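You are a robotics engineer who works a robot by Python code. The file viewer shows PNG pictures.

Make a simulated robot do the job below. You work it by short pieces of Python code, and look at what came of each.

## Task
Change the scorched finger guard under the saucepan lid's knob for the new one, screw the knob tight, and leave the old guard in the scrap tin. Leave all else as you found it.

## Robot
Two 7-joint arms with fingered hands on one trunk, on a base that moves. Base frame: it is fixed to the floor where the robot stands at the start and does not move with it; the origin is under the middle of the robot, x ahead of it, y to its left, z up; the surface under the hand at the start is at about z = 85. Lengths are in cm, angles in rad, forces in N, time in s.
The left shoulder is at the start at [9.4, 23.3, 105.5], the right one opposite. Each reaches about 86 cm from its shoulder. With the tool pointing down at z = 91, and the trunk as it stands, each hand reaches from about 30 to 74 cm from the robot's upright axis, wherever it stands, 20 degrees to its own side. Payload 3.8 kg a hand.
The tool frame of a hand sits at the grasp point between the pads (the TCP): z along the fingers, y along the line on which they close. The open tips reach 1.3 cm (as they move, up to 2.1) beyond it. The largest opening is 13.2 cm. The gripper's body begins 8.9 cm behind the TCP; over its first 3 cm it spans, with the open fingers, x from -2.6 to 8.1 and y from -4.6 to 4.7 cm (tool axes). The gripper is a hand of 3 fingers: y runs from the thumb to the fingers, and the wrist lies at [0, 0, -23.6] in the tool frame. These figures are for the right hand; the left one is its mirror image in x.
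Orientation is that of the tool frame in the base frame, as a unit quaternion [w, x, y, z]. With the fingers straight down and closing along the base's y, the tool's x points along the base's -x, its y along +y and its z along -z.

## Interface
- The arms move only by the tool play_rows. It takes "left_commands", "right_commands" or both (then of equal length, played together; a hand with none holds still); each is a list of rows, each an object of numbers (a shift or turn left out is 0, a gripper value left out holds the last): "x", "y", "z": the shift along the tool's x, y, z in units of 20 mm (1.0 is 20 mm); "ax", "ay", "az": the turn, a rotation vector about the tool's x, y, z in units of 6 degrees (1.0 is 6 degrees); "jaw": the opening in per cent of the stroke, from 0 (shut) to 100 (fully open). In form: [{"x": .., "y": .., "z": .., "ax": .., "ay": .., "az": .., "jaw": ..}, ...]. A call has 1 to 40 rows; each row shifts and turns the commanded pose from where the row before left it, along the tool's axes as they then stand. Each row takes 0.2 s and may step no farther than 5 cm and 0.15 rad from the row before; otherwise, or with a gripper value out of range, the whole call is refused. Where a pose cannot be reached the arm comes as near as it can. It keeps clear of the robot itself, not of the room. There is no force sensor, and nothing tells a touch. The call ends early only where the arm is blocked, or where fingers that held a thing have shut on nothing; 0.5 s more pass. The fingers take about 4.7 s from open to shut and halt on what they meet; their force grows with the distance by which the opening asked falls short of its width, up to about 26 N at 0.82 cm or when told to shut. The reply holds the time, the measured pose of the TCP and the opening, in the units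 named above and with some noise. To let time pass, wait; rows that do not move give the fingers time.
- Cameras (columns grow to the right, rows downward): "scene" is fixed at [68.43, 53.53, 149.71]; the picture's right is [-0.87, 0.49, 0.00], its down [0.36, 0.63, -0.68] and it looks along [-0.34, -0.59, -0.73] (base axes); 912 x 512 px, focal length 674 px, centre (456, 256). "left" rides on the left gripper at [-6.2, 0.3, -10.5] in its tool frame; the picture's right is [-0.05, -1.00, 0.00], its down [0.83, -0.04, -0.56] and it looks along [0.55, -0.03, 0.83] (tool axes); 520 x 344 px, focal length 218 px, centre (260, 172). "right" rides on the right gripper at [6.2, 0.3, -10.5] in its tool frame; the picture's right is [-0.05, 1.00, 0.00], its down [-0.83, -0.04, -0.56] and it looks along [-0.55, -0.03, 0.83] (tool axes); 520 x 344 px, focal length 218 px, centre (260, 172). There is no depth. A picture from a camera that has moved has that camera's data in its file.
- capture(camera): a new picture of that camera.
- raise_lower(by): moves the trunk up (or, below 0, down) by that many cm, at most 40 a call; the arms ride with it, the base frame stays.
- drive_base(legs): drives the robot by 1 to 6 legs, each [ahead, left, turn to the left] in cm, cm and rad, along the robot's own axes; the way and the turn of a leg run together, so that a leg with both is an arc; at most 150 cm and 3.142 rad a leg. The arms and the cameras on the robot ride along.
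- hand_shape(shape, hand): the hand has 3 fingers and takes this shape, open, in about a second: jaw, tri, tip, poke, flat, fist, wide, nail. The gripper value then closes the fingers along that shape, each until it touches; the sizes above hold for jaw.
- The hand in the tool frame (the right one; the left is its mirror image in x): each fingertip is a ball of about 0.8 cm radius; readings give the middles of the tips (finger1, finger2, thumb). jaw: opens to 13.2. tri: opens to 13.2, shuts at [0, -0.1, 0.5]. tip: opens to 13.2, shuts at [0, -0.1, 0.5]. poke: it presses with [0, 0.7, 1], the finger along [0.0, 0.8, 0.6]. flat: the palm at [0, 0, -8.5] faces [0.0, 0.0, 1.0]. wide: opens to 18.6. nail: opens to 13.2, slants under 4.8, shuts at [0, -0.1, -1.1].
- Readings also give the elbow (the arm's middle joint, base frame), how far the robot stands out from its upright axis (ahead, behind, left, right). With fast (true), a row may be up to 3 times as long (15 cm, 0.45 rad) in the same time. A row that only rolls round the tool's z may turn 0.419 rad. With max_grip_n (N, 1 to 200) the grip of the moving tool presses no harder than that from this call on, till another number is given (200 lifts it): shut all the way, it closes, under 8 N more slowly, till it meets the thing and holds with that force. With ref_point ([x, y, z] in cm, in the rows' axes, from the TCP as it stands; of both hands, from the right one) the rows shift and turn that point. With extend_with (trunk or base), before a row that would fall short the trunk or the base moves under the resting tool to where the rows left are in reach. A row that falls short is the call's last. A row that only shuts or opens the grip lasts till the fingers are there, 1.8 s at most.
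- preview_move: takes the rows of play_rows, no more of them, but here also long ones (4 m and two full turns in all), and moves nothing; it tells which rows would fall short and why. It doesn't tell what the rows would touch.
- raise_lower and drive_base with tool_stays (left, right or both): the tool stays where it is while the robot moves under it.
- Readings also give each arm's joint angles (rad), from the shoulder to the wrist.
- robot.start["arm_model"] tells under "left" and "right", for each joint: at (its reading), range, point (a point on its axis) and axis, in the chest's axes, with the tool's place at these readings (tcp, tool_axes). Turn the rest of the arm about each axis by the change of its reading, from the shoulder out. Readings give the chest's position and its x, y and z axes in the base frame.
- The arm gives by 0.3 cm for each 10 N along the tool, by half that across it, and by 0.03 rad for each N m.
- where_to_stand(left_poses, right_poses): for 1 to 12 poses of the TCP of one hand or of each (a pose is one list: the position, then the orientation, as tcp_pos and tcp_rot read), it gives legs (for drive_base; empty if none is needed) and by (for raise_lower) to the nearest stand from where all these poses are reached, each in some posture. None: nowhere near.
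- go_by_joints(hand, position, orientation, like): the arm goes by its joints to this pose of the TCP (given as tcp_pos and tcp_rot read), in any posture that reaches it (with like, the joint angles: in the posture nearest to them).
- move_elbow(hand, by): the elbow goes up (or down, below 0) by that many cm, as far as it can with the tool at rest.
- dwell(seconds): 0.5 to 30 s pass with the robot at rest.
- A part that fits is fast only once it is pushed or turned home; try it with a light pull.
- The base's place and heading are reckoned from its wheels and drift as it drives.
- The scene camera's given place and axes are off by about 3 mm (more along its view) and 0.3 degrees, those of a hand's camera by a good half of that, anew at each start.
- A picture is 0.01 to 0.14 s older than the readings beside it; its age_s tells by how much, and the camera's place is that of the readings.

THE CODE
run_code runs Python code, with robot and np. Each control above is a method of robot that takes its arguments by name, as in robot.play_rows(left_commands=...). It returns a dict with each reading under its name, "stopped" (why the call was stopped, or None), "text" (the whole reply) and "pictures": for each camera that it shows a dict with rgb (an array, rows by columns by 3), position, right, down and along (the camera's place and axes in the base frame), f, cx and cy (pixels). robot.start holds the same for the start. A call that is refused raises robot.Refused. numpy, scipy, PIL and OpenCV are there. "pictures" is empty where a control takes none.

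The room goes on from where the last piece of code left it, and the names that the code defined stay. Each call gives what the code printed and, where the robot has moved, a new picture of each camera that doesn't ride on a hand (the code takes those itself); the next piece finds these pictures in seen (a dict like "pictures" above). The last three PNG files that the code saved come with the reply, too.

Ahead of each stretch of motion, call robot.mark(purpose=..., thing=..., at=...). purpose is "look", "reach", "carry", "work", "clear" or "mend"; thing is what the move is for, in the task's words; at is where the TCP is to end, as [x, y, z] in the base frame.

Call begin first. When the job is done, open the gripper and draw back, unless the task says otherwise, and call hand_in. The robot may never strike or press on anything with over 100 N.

Request:
begin()

```text
The code runs in /workdir/runs/start0.
time: 0.0
left_tcp_pos: [53.06, 21.84, 103.93]
left_tcp_rot: [0.001, -0.002, 1.0, 0.0]
left_grip_width: 13.18
left_shape: jaw
left_fingertips: [[-1.23, 7.35, 0.52], [1.2, 7.42, 0.55], [-0.01, -7.45, 0.42]]
left_joint angles: [2.173, 1.185, -1.03, 1.529, -1.319, 1.995, -0.644]
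left_elbow: [34.77, 41.79, 114.69]
right_tcp_pos: [56.47, -18.33, 106.21]
right_tcp_rot: [0.0, 0.0, 1.0, 0.0]
right_grip_width: 13.16
right_shape: jaw
right_fingertips: [[1.16, 7.43, 0.48], [-1.17, 7.41, 0.52], [-0.01, -7.48, 0.44]]
right_joint angles: [2.585, -0.161, 1.651, 1.293, 1.374, 2.011, 0.92]
right_elbow: [33.41, -4.58, 116.64]
trunk travel left (down, up): [-34.8, 13.4]
robot x, y, heading: [-0.21, 0.12, -0.0]
stands out: [61.8, 28.0, 48.9, 31.6]
chest position: [4.65, -0.02, 104.74]
chest axes: [[0.8723, 0.0, -0.489], [0.0, 1.0, 0.0], [0.489, 0.0, 0.8723]]
at 0 s; pictures: scene
```

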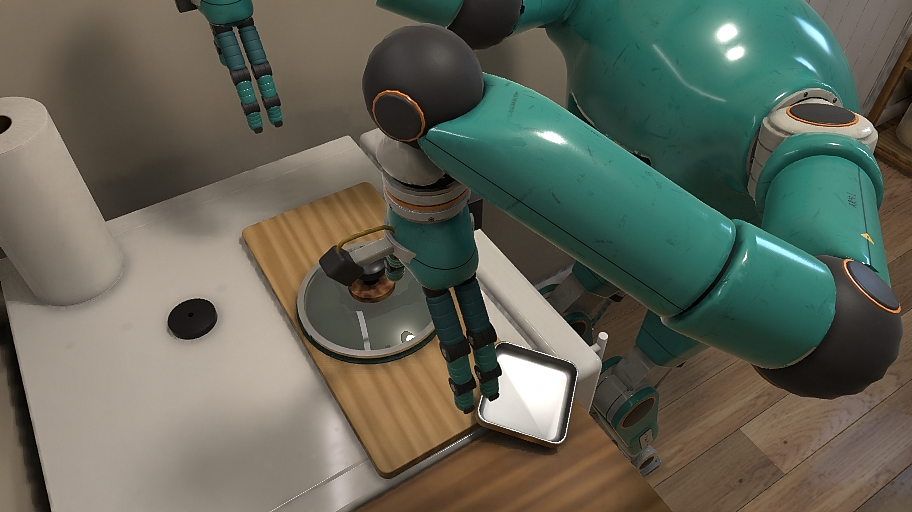

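```python
from PIL import Image
import json
print(robot.start.keys())
def save(p,name,scale=1,crop=None):
    im=Image.fromarray(p['rgb'])
    if crop: im=im.crop(crop)
    if scale!=1: im=im.resize((int(im.width*scale),int(im.height*scale)),Image.LANCZOS)
    im.save(name)
P={}
for c in ['scene','left','right']:
    r=robot.capture(camera=c); P[c]=r['pictures'][c]
    print({k:v for k,v in P[c].items() if k!='rgb'})
save(P['scene'],'s.png',3,(150,180,600,480))
save(P['left'],'l.png',2);save(P['right'],'r.png',2)
print(r['text'])
print(robot.start['arm_model'])
```

```text
dict_keys(['stopped', 'text', 'time', 'left_tcp_pos', 'left_tcp_rot', 'left_grip_width', 'left_shape', 'left_fingertips', 'left_joint angles', 'left_elbow', 'right_tcp_pos', 'right_tcp_rot', 'right_grip_width', 'right_shape', 'right_fingertips', 'right_joint angles', 'right_elbow', 'trunk travel left (down, up)', 'robot x, y, heading', 'stands out', 'chest position', 'chest axes', 'pictures', 'arm_model'])
{'position': array([ 68.43,  53.53, 149.71]), 'right': array([-0.8689,  0.495 ,  0.    ]), 'down': array([ 0.3617,  0.6348, -0.6828]), 'along': array([-0.338 , -0.5933, -0.7306]), 'f': 674.4, 'cx': 456.0, 'cy': 256.0, 'age_s': 0.024}
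{'position': array([ 59.11,  22.11, 114.25]), 'right': array([ 5.410e-02, -9.986e-01,  5.000e-04]), 'down': array([-0.8306, -0.0448,  0.5551]), 'along': array([-0.5543, -0.0304, -0.8318]), 'f': 217.5, 'cx': 260.0, 'cy': 172.0, 'age_s': 0.028}
{'position': array([ 50.29, -17.95, 116.84]), 'right': array([5.150e-02, 9.987e-01, 3.000e-04]), 'down': array([ 0.8307, -0.0431,  0.5551]), 'along': array([ 0.5544, -0.0284, -0.8318]), 'f': 217.5, 'cx': 260.0, 'cy': 172.0, 'age_s': 0.028}
taken
{'left': {'at': [2.17276, 1.18508, -1.0294, 1.52908, -1.31964, 1.99526, -0.64385], 'range': [[-1.15192, 2.96706], [-0.40143, 2.56563], [-2.56563, 2.56563], [0.03491, 2.51327], [-2.86234, 2.86234], [-2.00713, 2.00713], [-3.00197, 3.00197]], 'point': [[2.0, 17.39, 0.0], [3.68, 23.35, 3.05], [8.73, 29.47, 8.58], [21.26, 41.54, 23.26], [25.41, 36.57, 30.85], [31.0, 21.84, 43.54], [33.69, 21.84, 38.75]], 'axis': [[0.0, -0.9553, -0.2955], [-0.5662, -0.2436, 0.7875], [-0.5219, -0.6335, -0.5712], [0.814, -0.1698, -0.5555], [-0.2764, 0.7279, -0.6275], [0.6971, 0.6014, 0.3904], [-0.489, 0.0005, 0.8723]], 'slides': [False, False, False, False, False, False, False], 'tcp': [42.56, 21.83, 22.93], 'tool_axes': [[-0.8723, -0.0014, -0.489], [-0.001, 1.0, -0.0012], [0.489, -0.0005, -0.8723]]}, 'right': {'at': [2.58501, -0.1604, 1.65143, 1.29329, 1.37305, 2.00992, 0.92031], 'range': [[-1.15192, 2.96706], [-0.40143, 2.56563], [-2.56563, 2.56563], [0.03491, 2.51327], [-2.86234, 2.86234], [-2.00713, 2.00713], [-3.00197, 3.00197]], 'point': [[2.0, -17.39, 0.0], [3.08, -23.18, 3.6], [7.66, -16.9, 9.36], [19.23, -4.48, 24.52], [24.34, -7.23, 32.63], [32.85, -18.32, 47.27], [35.54, -18.32, 42.47]], 'axis': [[0.0, -0.9553, 0.2955], [0.849, -0.1561, -0.5047], [0.4733, 0.6493, 0.5953], [0.8274, -0.0957, -0.5534], [0.4204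, -0.5477, 0.7233], [0.5276, 0.7962, 0.2962], [0.4893, 0.0002, -0.8721]], 'slides': [False, False, False, False, False, False, False], 'tcp': [44.41, -18.31, 26.66], 'tool_axes': [[-0.8721, -0.0006, -0.4893], [-0.0006, 1.0, -0.0002], [0.4893, 0.0002, -0.8721]]}}
at 0 s; pictures: s.png, l.png, r.png
```

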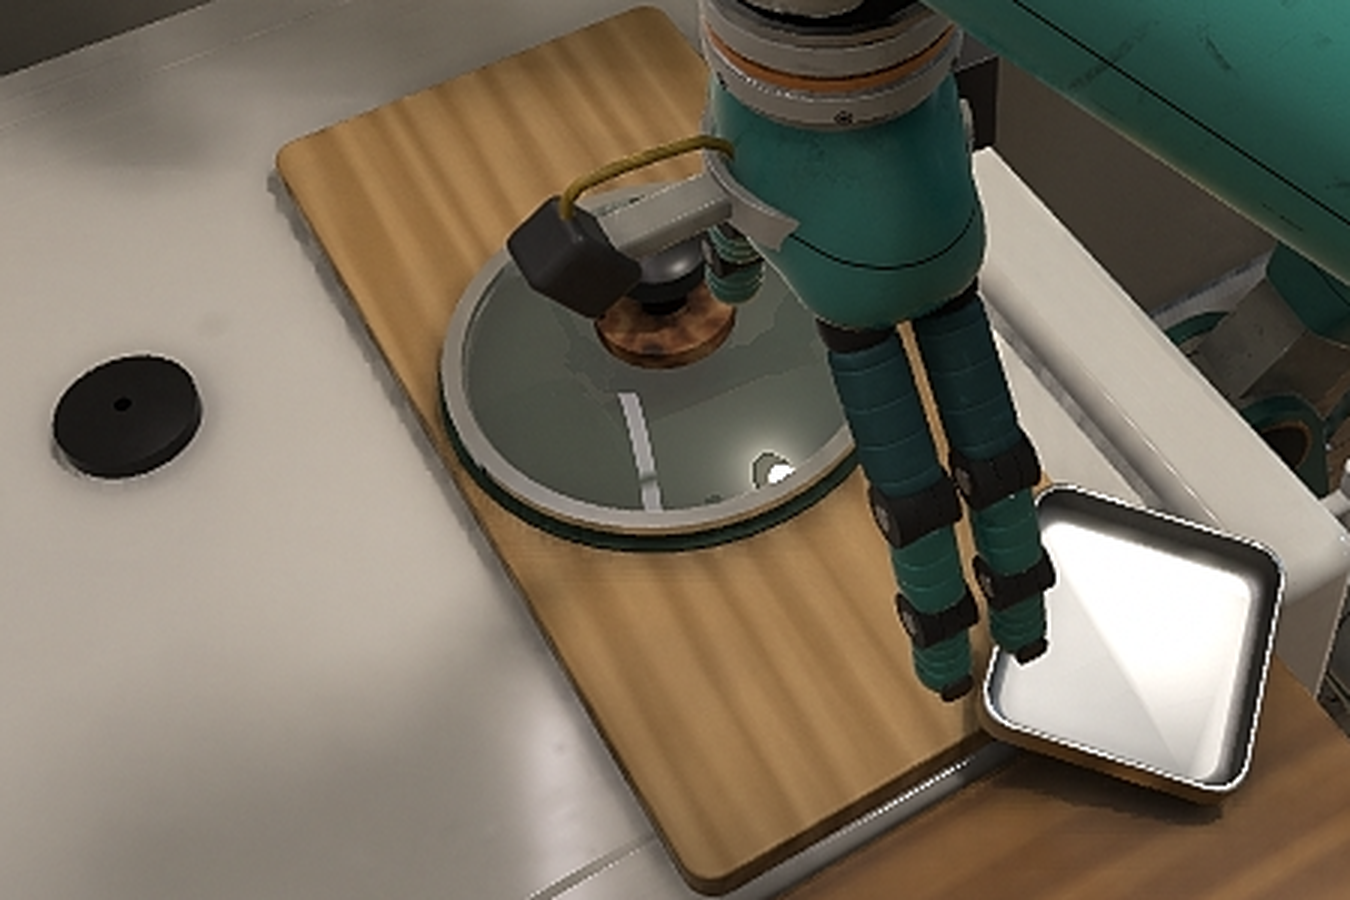

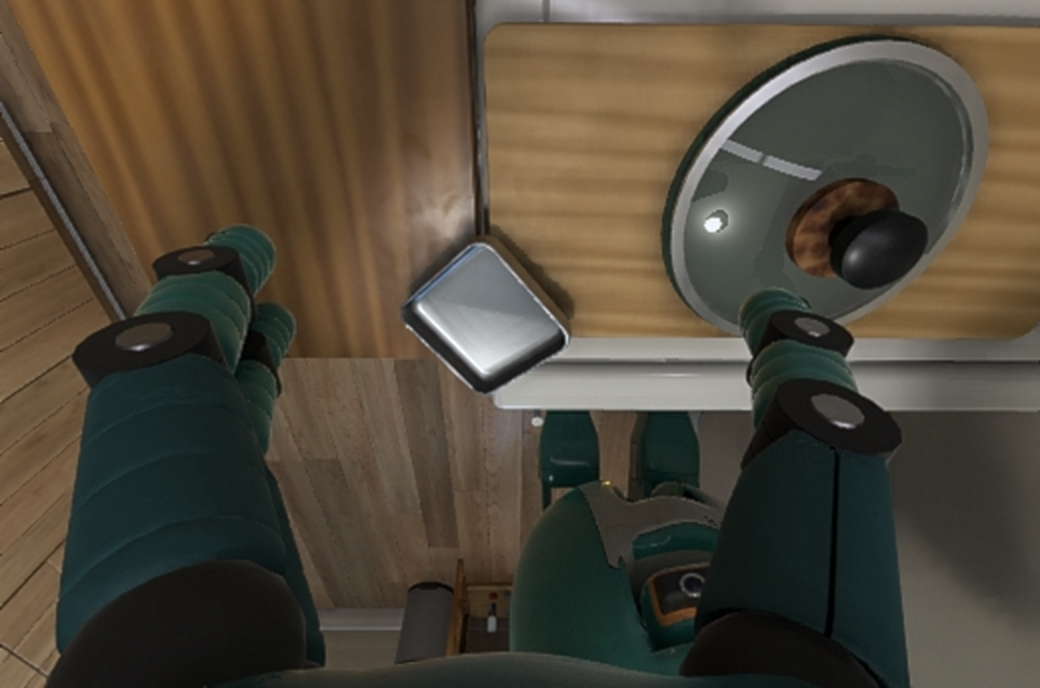

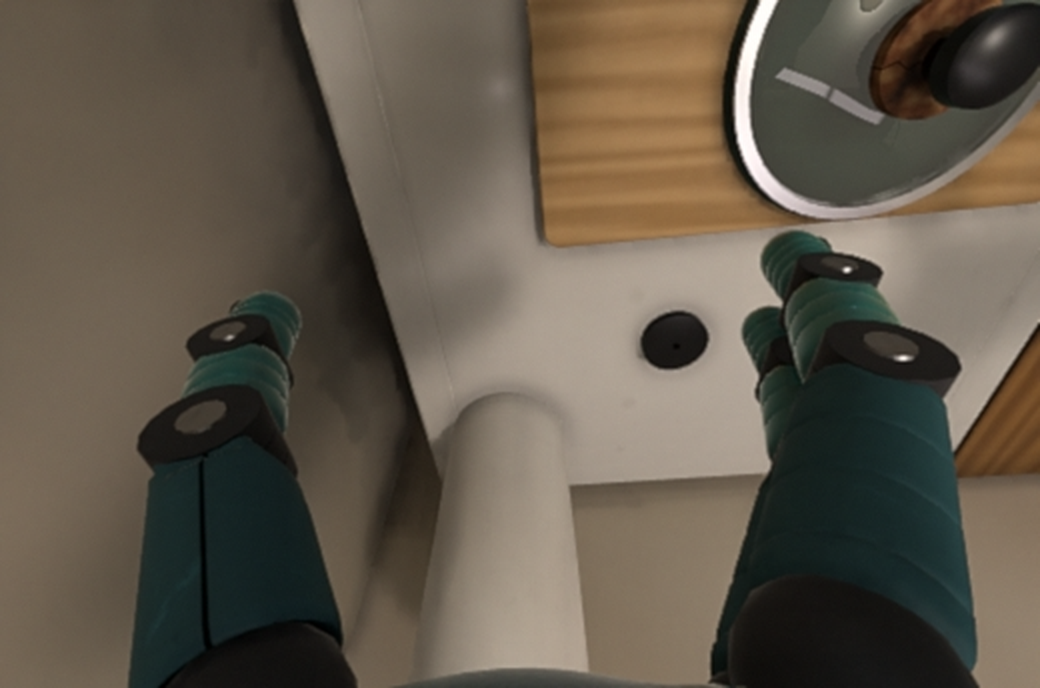

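```python
save(P['scene'],'s.png',7,(285,230,455,375))
save(P['left'],'l.png',6,(320,5,510,180));save(P['right'],'r.png',5,(310,0,520,195))
```

```text
at 0 s; pictures: s.png, l.png, r.png
```

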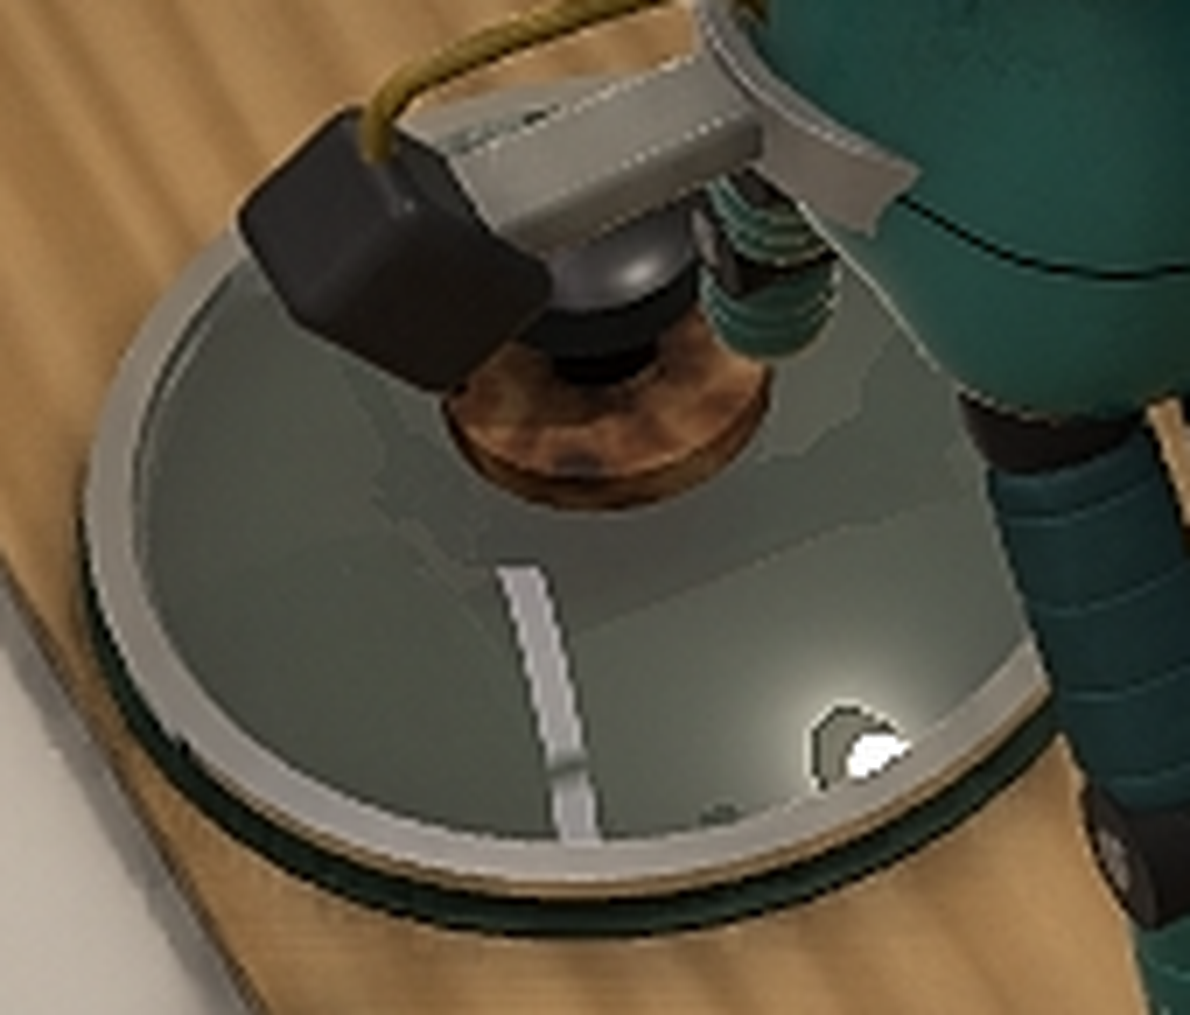

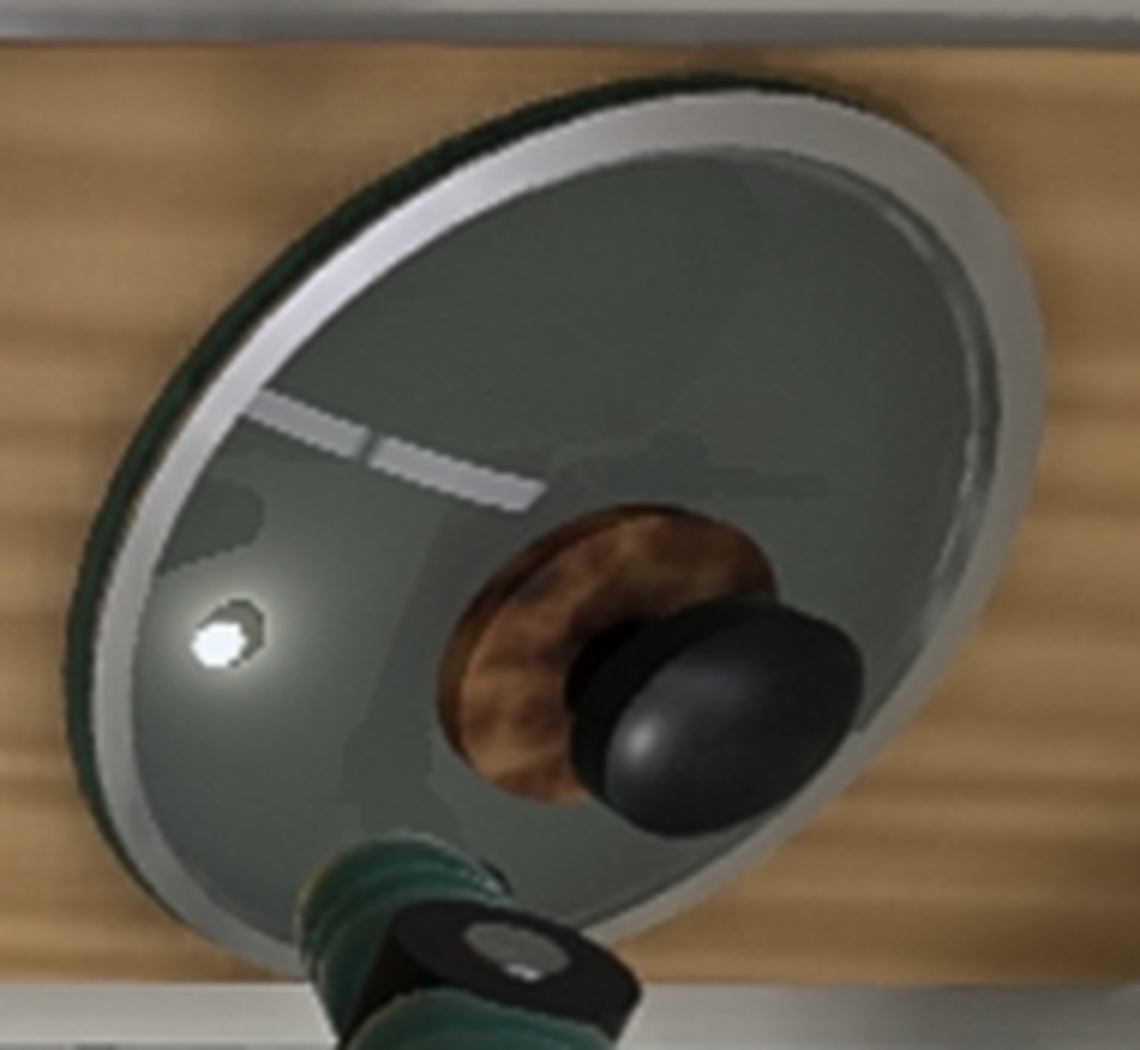

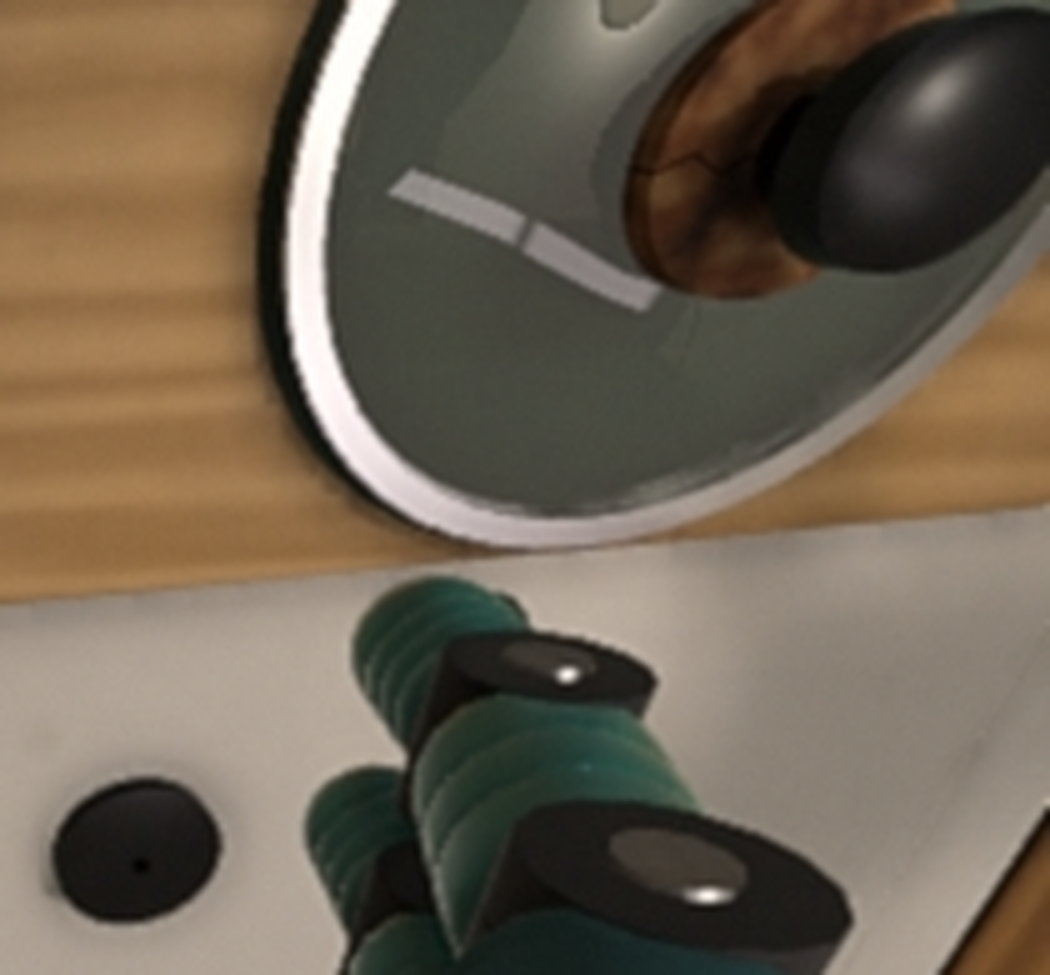

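```python
from scipy.optimize import least_squares
from scipy.spatial.transform import Rotation as Rot
from PIL import ImageDraw
def ray(p,u,v):
    d=p['along']+p['right']*(u-p['cx'])/p['f']+p['down']*(v-p['cy'])/p['f']
    return np.array(p['position']),d/np.linalg.norm(d)
def onz(p,u,v,z):
    o,d=ray(p,u,v); return o+d*(z-o[2])/d[2]
def proj(p,X):
    X=np.atleast_2d(X)-p['position']; z=X@p['along']
    return np.stack([p['cx']+p['f']*(X@p['right'])/z,p['cy']+p['f']*(X@p['down'])/z],-1)
def tri(obs):
    A=np.zeros((3,3));b=np.zeros(3)
    for p,u,v in obs:
        o,d=ray(p,u,v);M=np.eye(3)-np.outer(d,d);A+=M;b+=M@o
    X=np.linalg.solve(A,b)
    return X,[ (proj(p,X)[0]-[u,v]).round(1) for p,u,v in obs]
def un(pts,x0,y0,s): return [(x0+x/s,y0+y/s) for x,y in pts]
def fitc(obs,x0,fixz=None,fixr=None):
    def f(q):
        z=q[2] if fixz is None else fixz
        r=q[3] if fixr is None else fixr
        return np.array([np.linalg.norm(onz(p,u,v,z)[:2]-q[:2])-r for p,pts in obs for u,v in pts])
    s=least_squares(f,x0); return s.x.round(2),np.sqrt(np.mean(s.fun**2)).round(3)
S,L,R=P['scene'],P['left'],P['right']
rimL=un([(740,90),(1045,370),(95,690),(400,200),(900,125),(1000,225),(1020,520),(900,720),(700,885),(135,850),(250,335)],320,5,6)
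rimS=un([(85,510),(600,884),(110,380),(190,265),(150,720),(350,845),(850,835),(1030,705)],285,230,7)
rimR=un([(345,0),(300,130),(285,270),(305,400),(380,500),(540,550),(750,510),(920,390),(1040,255)],310,0,5)
print('rim',fitc([(L,rimL),(S,rimS),(R,rimR)],[50,0,89,9]))
gL=un([(460,700),(490,630),(560,555),(660,515),(740,535),(775,590),(480,765),(545,800)],320,5,6)
gS=un([(445,400),(490,450),(600,480),(700,455),(765,385)],285,230,7)
gR=un([(650,200),(680,120),(770,10),(670,265),(740,298),(810,278)],310,0,5)
print('guard top',fitc([(L,gL),(S,gS),(R,gR)],[50,0,91,3]))
gL=un([(438,690),(470,610),(550,535),(650,505)],320,5,6)
gS=un([(470,465),(600,512),(700,488),(750,445)],285,230,7)
gR=un([(622,200),(655,110),(750,10),(640,260)],310,0,5)
print('guard bottom',fitc([(L,gL),(S,gS),(R,gR)],[50,0,91,3]))
kL=un([(605,770),(630,700),(700,640),(790,618),(850,650),(862,690),(640,825),(690,835)],320,5,6)
kS=un([(550,308),(600,307),(660,290),(695,265)],285,230,7)
kR=un([(820,210),(845,130),(900,55),(830,255),(880,272)],310,0,5)
print('knob top edge',fitc([(L,kL),(S,kS),(R,kR)],[50,0,94,2.3]))
kL=un([(572,730),(600,670),(660,620),(740,598)],320,5,6)
kS=un([(530,342),(600,357),(660,340),(695,305)],285,230,7)
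kR=un([(775,200),(795,130),(850,62)],310,0,5)
print('knob bottom edge',fitc([(L,kL),(S,kS),(R,kR)],[50,0,94,2.3]))
print('new hole',tri([(S,150+122/3,180+404/3),(R,310+141/5,865/5)]))
save(S,'s.png',14,(160,290,225,350))
im=Image.fromarray((np.clip(S['rgb']/255.*4,0,1)**0.8*255).astype('uint8')).crop((160,290,225,350)).resize((910,840),Image.LANCZOS);im.save('s.png')
im=Image.fromarray((np.clip(R['rgb']/255.*4,0,1)**0.8*255).astype('uint8')).crop((312,145,362,195)).resize((900,900),Image.LANCZOS);im.save('r.png')
im=Image.fromarray((np.clip(L['rgb']/255.*4,0,1)**0.8*255).astype('uint8')).crop((385,80,475,155)).resize((1080,900),Image.LANCZOS);im.save('l.png')
```

```text
rim (array([51.69,  3.48, 87.67,  9.02]), np.float64(0.222))
guard top (array([51.6 ,  3.47, 90.28,  2.78]), np.float64(0.177))
guard bottom (array([51.54,  3.5 , 89.38,  2.76]), np.float64(0.167))
knob top edge (array([51.64,  3.49, 93.46,  2.  ]), np.float64(0.152))
knob bottom edge (array([50.73,  1.33, 90.25,  2.41]), np.float64(0.199))
new hole (array([71.44806152, -5.64549446, 86.09304115]), [array([-1.8, -0.4]), array([ 0.5, -1.1])])
at 0 s; pictures: s.png, r.png, l.png
```

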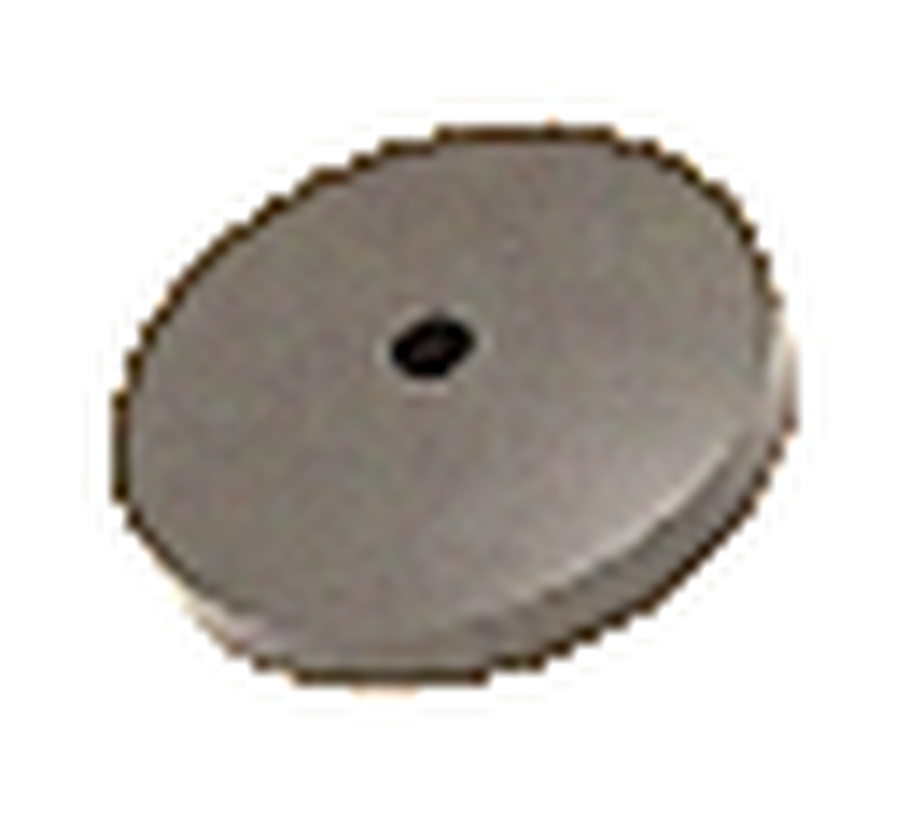

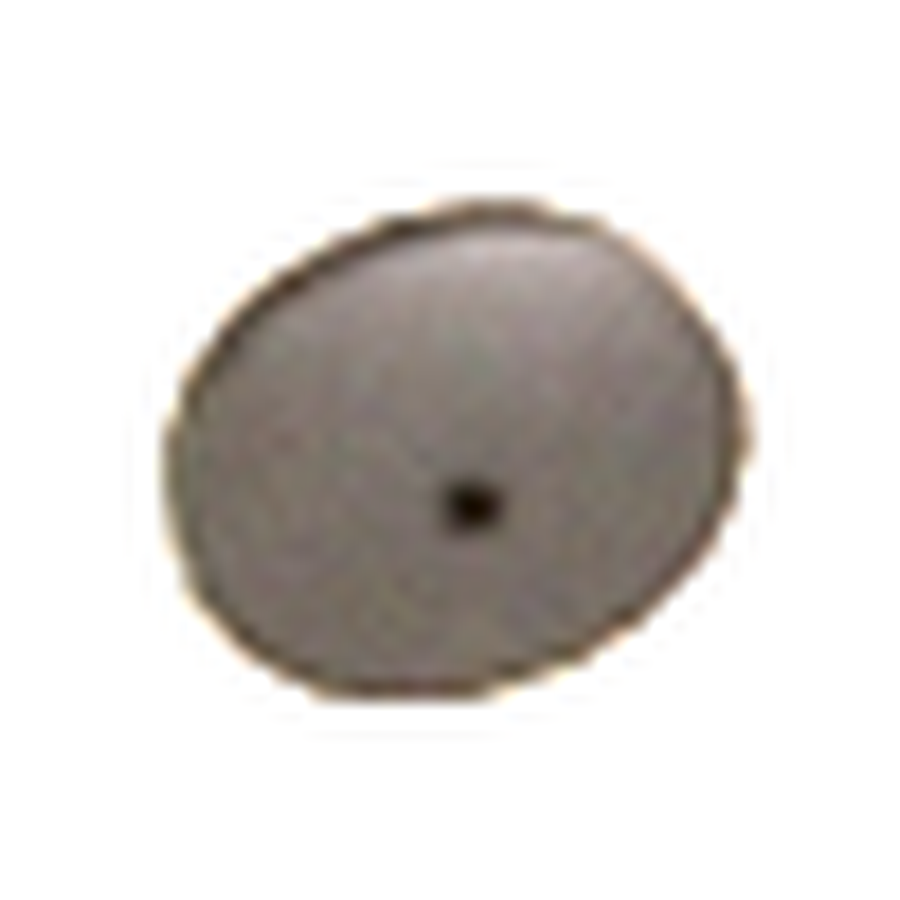

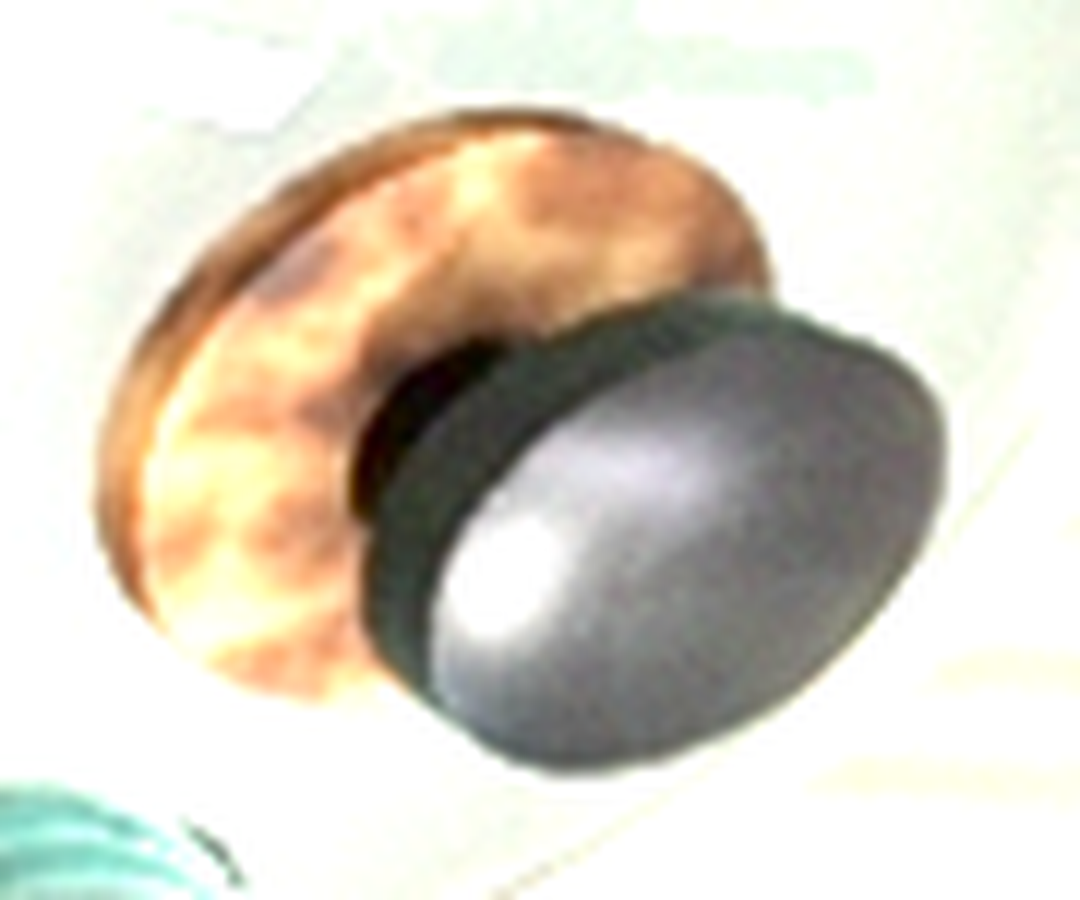

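```python
save(S,'s.png',7,(455,320,610,470))
save(L,'l.png',8,(185,100,305,215))
# board corners
print(onz(S,243,232,86.5),onz(R,544/2,243/2,86.5),tri([(S,244,231),(R,547/2,243/2)]))
print(tri([(S,386,473),(L,488/2,28/2)]))
def Q(Rm):
    q=Rot.from_matrix(Rm).as_quat(); return [q[3],q[0],q[1],q[2]]
def M(q): return Rot.from_quat([q[1],q[2],q[3],q[0]]).as_matrix()
R0=np.diag([-1.,1,-1])
def Rz(a): return Rot.from_euler('z',a,degrees=True).as_matrix()
def Rx(a): return Rot.from_euler('x',a,degrees=True).as_matrix()
def Ry(a): return Rot.from_euler('y',a,degrees=True).as_matrix()
def pose(p,Rm): return [float(x) for x in list(p)+Q(Rm)]
for yaw in [0,-90,90,180]:
    print(yaw,robot.where_to_stand(left_poses=[pose([71.4,-5.6,86.5],Rz(yaw)@R0),pose([71.4,-5.6,94],Rz(yaw)@R0),pose([51.6,3.5,96],Rz(yaw)@R0),pose([43,25,92],Rz(yaw)@R0)])['text'])
    print(yaw,robot.where_to_stand(right_poses=[pose([71.4,-5.6,86.5],Rz(yaw)@R0),pose([71.4,-5.6,94],Rz(yaw)@R0),pose([51.6,3.5,96],Rz(yaw)@R0),pose([43,25,92],Rz(yaw)@R0)])['text'])
print(onz(L,500/2,405/2,85),onz(L,300/2,358/2,85),onz(L,570/2,412/2,5),onz(S,598,360,85), onz(S,80,285,85))
```

```text
[ 61.58889255 -15.58024568  86.5       ] [ 61.79747423 -16.79068764  86.5       ] (array([ 61.64665016, -16.4316443 ,  86.05052733]), [array([-2.6, -0.4]), array([ 0.8, -2.2])])
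(array([59.88084708, 23.924357  , 86.02043275]), [array([-2.8,  0.5]), array([-0.9,  3. ])])
0 legs: [[0.0, 0.0, -1.047]]
by: 0.0
0 legs: [[0.0, 0.0, 1.047]]
by: 0.0
-90 legs: [[0.0, 0.0, -1.047]]
by: 0.0
-90 legs: [[0.0, 0.0, 1.047]]
by: 0.0
90 legs: [[0.0, 0.0, -1.047]]
by: 0.0
90 legs: [[0.0, 0.0, 1.047]]
by: 0.0
180 legs: [[0.0, 0.0, -1.047]]
by: 0.0
180 legs: [[0.0, 0.0, 1.047]]
by: 0.0
[32.99142097 22.46808256 85.        ] [37.25325365 39.10979163 85.        ] [-40.30770497  -0.20798716   5.        ] [32.41892437 23.24713296 85.        ] [ 82.2236085  -18.16395201  85.        ]
at 0 s; pictures: scene, s.png, l.png
```

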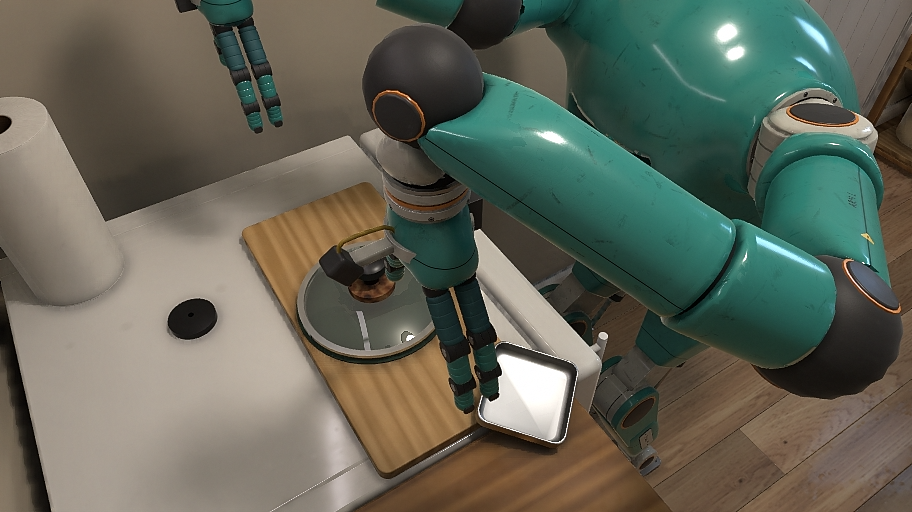

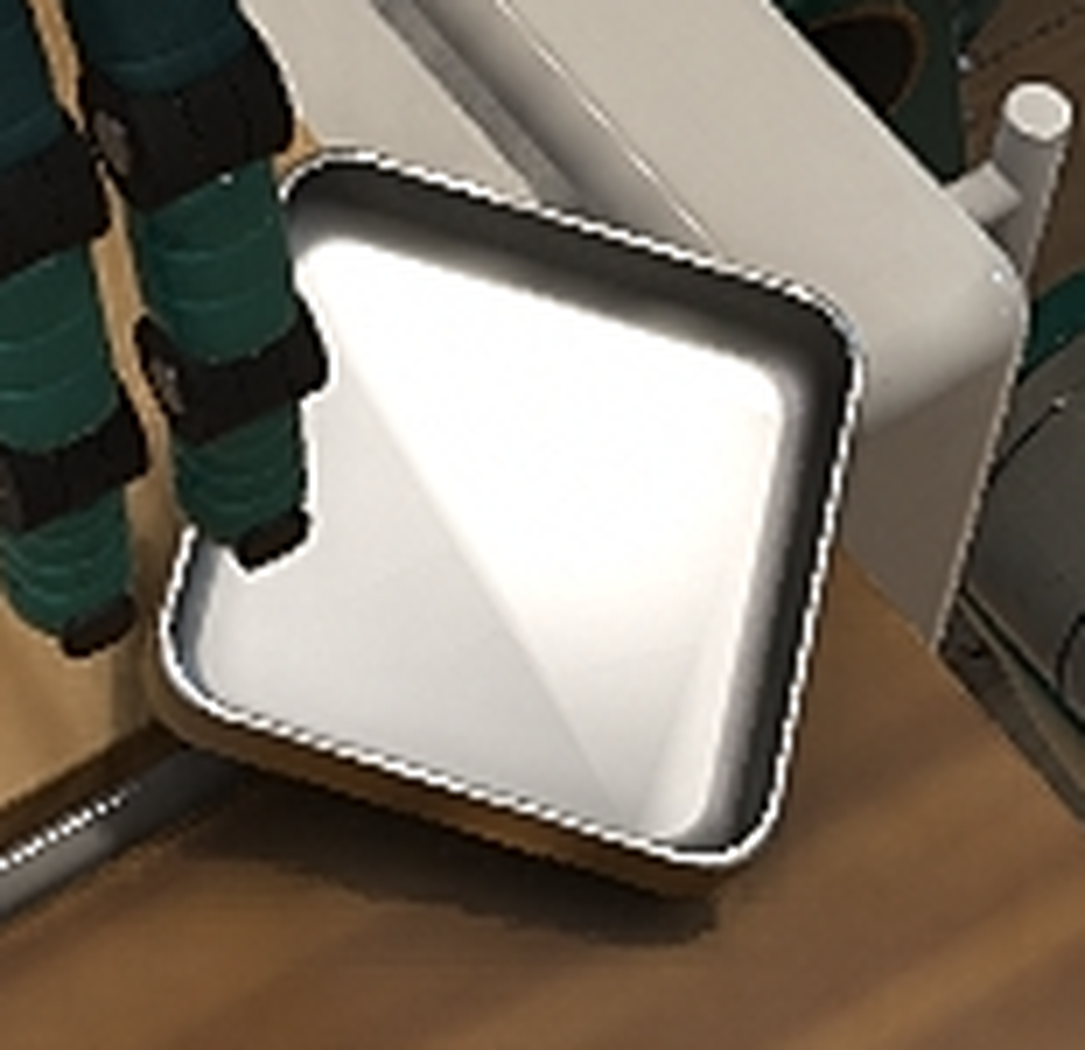

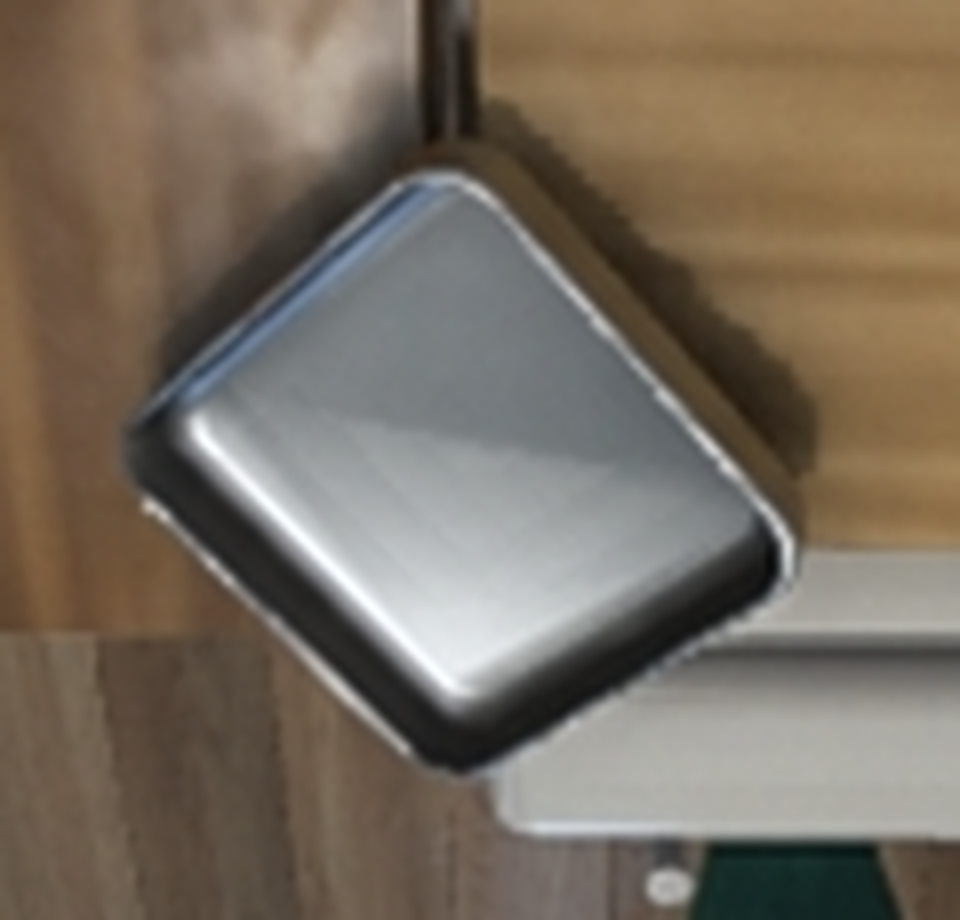

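```python
cs=un([(175,685),(310,165),(845,318),(752,850)],455,320,7)
cl=un([(445,177),(790,555),(455,772),(125,455)],185,100,8)
TC=[]
for a,b in zip(cs,cl):
    X,e=tri([(S,*a),(L,*b)]);print(X,e);TC.append(X)
print(np.mean(TC,0))
AM=robot.start['arm_model']
def fk(h,q,st=None,full=False):
    st=st or robot.start
    m=AM[h];T=np.eye(4);pts=[]
    for i in range(7):
        p=np.array(m['point'][i]);a=np.array(m['axis'][i]);a/=np.linalg.norm(a)
        pts.append((T@np.r_[p,1])[:3])
        Ri=Rot.from_rotvec(a*(q[i]-m['at'][i])).as_matrix()
        Ti=np.eye(4);Ti[:3,:3]=Ri;Ti[:3,3]=p-Ri@p;T=T@Ti
    C=np.array(st['chest axes']).T;c=np.array(st['chest position'])
    pos=C@(T@np.r_[m['tcp'],1])[:3]+c
    Rm=C@T[:3,:3]@np.array(m['tool_axes']).T
    if full: return pos,Rm,[C@x+c for x in pts]
    return pos,Rm
for h in ['left','right']: print(fk(h,robot.start[h+'_joint angles'],full=True))
def ik(h,p,Rm,q0,st=None,w=0.02):
    rg=np.array(AM[h]['range']);q0=np.clip(q0,rg[:,0]+1e-3,rg[:,1]-1e-3)
    def f(q):
        a,b=fk(h,q,st);return np.r_[a-p,20*Rot.from_matrix(b@Rm.T).as_rotvec(),w*(q-q0)]
    s=least_squares(f,q0,bounds=(rg[:,0],rg[:,1]))
    return s.x.round(2),np.linalg.norm(s.fun[:6]).round(2),fk(h,s.x,st,True)[2][3].round(1)
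ql=np.array(robot.start['left_joint angles']);qr=np.array(robot.start['right_joint angles'])
for n,p in [('knob',[51.6,3.5,94]),('knob up',[51.6,3.5,100]),('new',[71.4,-5.6,87]),('tin',[43,24,91])]:
    print(n,'L',ik('left',np.array(p),R0,ql),'\n    R',ik('right',np.array(p),R0,qr))
```

```text
[48.78017798 24.03701501 87.38984936] [array([-0.,  0.]), array([-0.,  0.])]
[42.62017189 17.84720794 88.64114218] [array([-0.2,  0.3]), array([0.1, 0.3])]
[36.36920844 23.76693467 87.45661501] [array([-0.1,  0.1]), array([0. , 0.1])]
[42.53799101 30.00553617 86.1983686 ] [array([-0.5,  0.6]), array([0.1, 0.6])]
[42.57688733 23.91417345 87.42149379]
(array([ 52.98145374,  21.7986053 , 103.92286397]), array([[-1.00002858e+00, -1.12339540e-03, -4.93526797e-04],
       [-1.06393219e-03,  1.00000032e+00, -6.78707961e-04],
       [ 4.93549152e-04, -7.35913934e-04, -1.00002806e+00]]), [array([  6.3946,  17.37  , 103.762 ]), array([  9.35146102,  23.32988086, 105.60146626]), array([ 16.46110235,  29.44895406, 107.95716789]), array([ 34.57059534,  41.51630873, 114.63728427]), array([ 41.9033795 ,  36.54513429, 119.22545579]), array([ 52.98761772,  21.81282944, 127.55380464]), array([ 52.989084  ,  21.81184691, 122.06007633])])
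(array([ 56.41893025, -18.27558045, 106.28558913]), array([[-9.99998841e-01, -1.98035725e-03,  1.66988353e-04],
       [-1.95906069e-03,  9.99997976e-01,  8.06614551e-04],
       [-1.68448362e-04,  7.25462555e-04, -1.00000028e+00]]), [array([  6.3946, -17.41  , 103.762 ]), array([  9.09709403, -23.20000319, 106.37414255]), array([ 15.90594706, -16.91569656, 109.15639721]), array([ 33.40555764,  -4.48438232, 116.71835705]), array([ 41.82989094,  -7.22560824, 121.29717673]), array([ 56.41798875, -18.29991207, 129.91652234]), array([ 56.41621768, -18.29657703, 124.41407359])])
knob L (array([ 2.13,  0.78, -1.13,  1.56, -1.43,  1.79, -0.29]), np.float64(0.0), array([ 40.5,  30.4, 110.7])) 
    R (array([ 2.94, -0.4 ,  2.57,  1.27,  1.14,  1.56,  1.49]), np.float64(1.56), array([ 24. ,   2.9, 118.7]))
knob up L (array([ 2.24,  0.77, -1.1 ,  1.47, -1.36,  1.88, -0.32]), np.float64(0.0), array([ 40. ,  29.4, 114.1])) 
    R (array([ 2.97, -0.4 ,  2.44,  1.21,  1.17,  1.7 ,  1.5 ]), np.float64(0.9), array([ 23.4,   2.8, 119.6]))
new L (array([ 2.24,  0.14, -1.5 ,  0.19, -1.36,  1.46, -1.04]), np.float64(4.11), array([ 38.6,   9.7, 108. ])) 
    R (array([2.21, 0.11, 1.61, 0.19, 1.8 , 1.61, 1.75]), np.float64(1.58), array([ 40.4, -14.5, 108.2]))
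tin L (array([ 1.9 ,  1.49, -1.06,  2.14, -1.31,  1.66, -0.44]), np.float64(0.0), array([ 27.7,  49.5, 111.1])) 
    R (array([ 2.54, -0.4 ,  2.57,  0.03,  1.08,  1.78,  2.49]), np.float64(2.32), array([ 30. ,   1.3, 109.6]))
at 0 s; pictures: none, as the robot has not moved
```

```python
def ony(p,u,v,y):
    o,d=ray(p,u,v); return o+d*(y-o[1])/d[1]
for uv in [(637,345),(650,470),(635,410),(610,360),(650,310)]:
    print(uv,ony(S,*uv,8).round(1),ony(S,*uv,12).round(1),onz(S,*uv,2).round(1))
save(S,'s.png',4,(520,220,780,500))
def rowto(p0,Ra,p1,Rb,jaw=None):
    d=Ra.T@(np.array(p1)-p0)/2; rv=Rot.from_matrix(Ra.T@Rb).as_rotvec()/np.radians(6)
    r=dict(zip(['x','y','z','ax','ay','az'],[float(x) for x in np.r_[d,rv]]))
    if jaw is not None: r['jaw']=float(jaw)
    return r
st=robot.start
pl=np.array(st['left_tcp_pos']);Rl=M(st['left_tcp_rot']);pr=np.array(st['right_tcp_pos']);Rr=M(st['right_tcp_rot'])
print('L new',robot.preview_move(left_commands=[rowto(pl,Rl,[71.4,-5.6,86.5],R0)])['text'])
print('R new',robot.preview_move(right_commands=[rowto(pr,Rr,[71.4,-5.6,86.5],R0)])['text'])
print('R knob',robot.preview_move(right_commands=[rowto(pr,Rr,[51.6,3.5,94],R0)])['text'])
print('L knob',robot.preview_move(left_commands=[rowto(pl,Rl,[51.6,3.5,94],R0)]))
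```

```text
(637, 345) [ 5.2  8.  50.5] [10.7 12.  59.2] [-25.8 -14.3   2. ]
(650, 470) [-17.9   8.  -23.2] [-10.3  12.   -8. ] [-5.4 14.6  2. ]
(635, 410) [-1.4  8.  22.4] [ 4.7 12.  33.6] [-12.6   0.7   2. ]
(610, 360) [11.2  8.  50.2] [16.2 12.  58.9] [-16.5 -14.    2. ]
(650, 310) [ 4.8  8.  60.3] [10.4 12.  68.2] [-36.7 -21.7   2. ]
L new left hand would fall short: row 1 (row 1: the arm is stretched; short by 8.6 cm and 0.0 rad; no clear posture reaches the last pose from here; it does with the base 20.0 cm ahead and 0.0 to the left; it does with the tool turned by [0.0, -0.524, 0.0] rad about the base axes; with extend_with the robot looks for a place from which the rows are in reach)
left fingertips at the last pose, as now bent (base frame): [[72.5, 1.7, 85.9], [70.1, 1.7, 85.9], [71.3, -13.2, 86.0]]
R new right hand would fall short: row 1 (row 1: the arm is stretched; short by 3.5 cm and 0.0 rad; no clear posture reaches the last pose from here; it does with the base 10.0 cm ahead and 0.0 to the left; it does with the tool turned by [0.367, -0.367, 0.0] rad about the base axes; with extend_with the robot looks for a place from which the rows are in reach)
right fingertips at the last pose, as now bent (base frame): [[70.2, 1.8, 86.0], [72.6, 1.8, 86.0], [71.4, -13.1, 86.1]]
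R knob right hand would fall short: row 1 (row 1: joint 1, 2 at its end (1 is at the shoulder); short by 6.5 cm and 0.0 rad; another posture of the arm reaches the last pose; with extend_with the robot looks for a place from which the rows are in reach)
right fingertips at the last pose, as now bent (base frame): [[50.4, 10.9, 93.5], [52.8, 10.9, 93.5], [51.6, -4.0, 93.6]]
L knob {'stopped': None, 'text': 'every row is in reach\nleft fingertips at the last pose, as now bent (base frame): [[52.7, 10.9, 93.4], [50.3, 10.9, 93.4], [51.5, -4.0, 93.5]]', 'every row is in reach': '', 'left fingertips at the last pose, as now bent (base frame)': [[52.7, 10.9, 93.4], [50.3, 10.9, 93.4], [51.5, -4.0, 93.5]], 'pictures': {}}
at 0 s; pictures: scene, s.png
```

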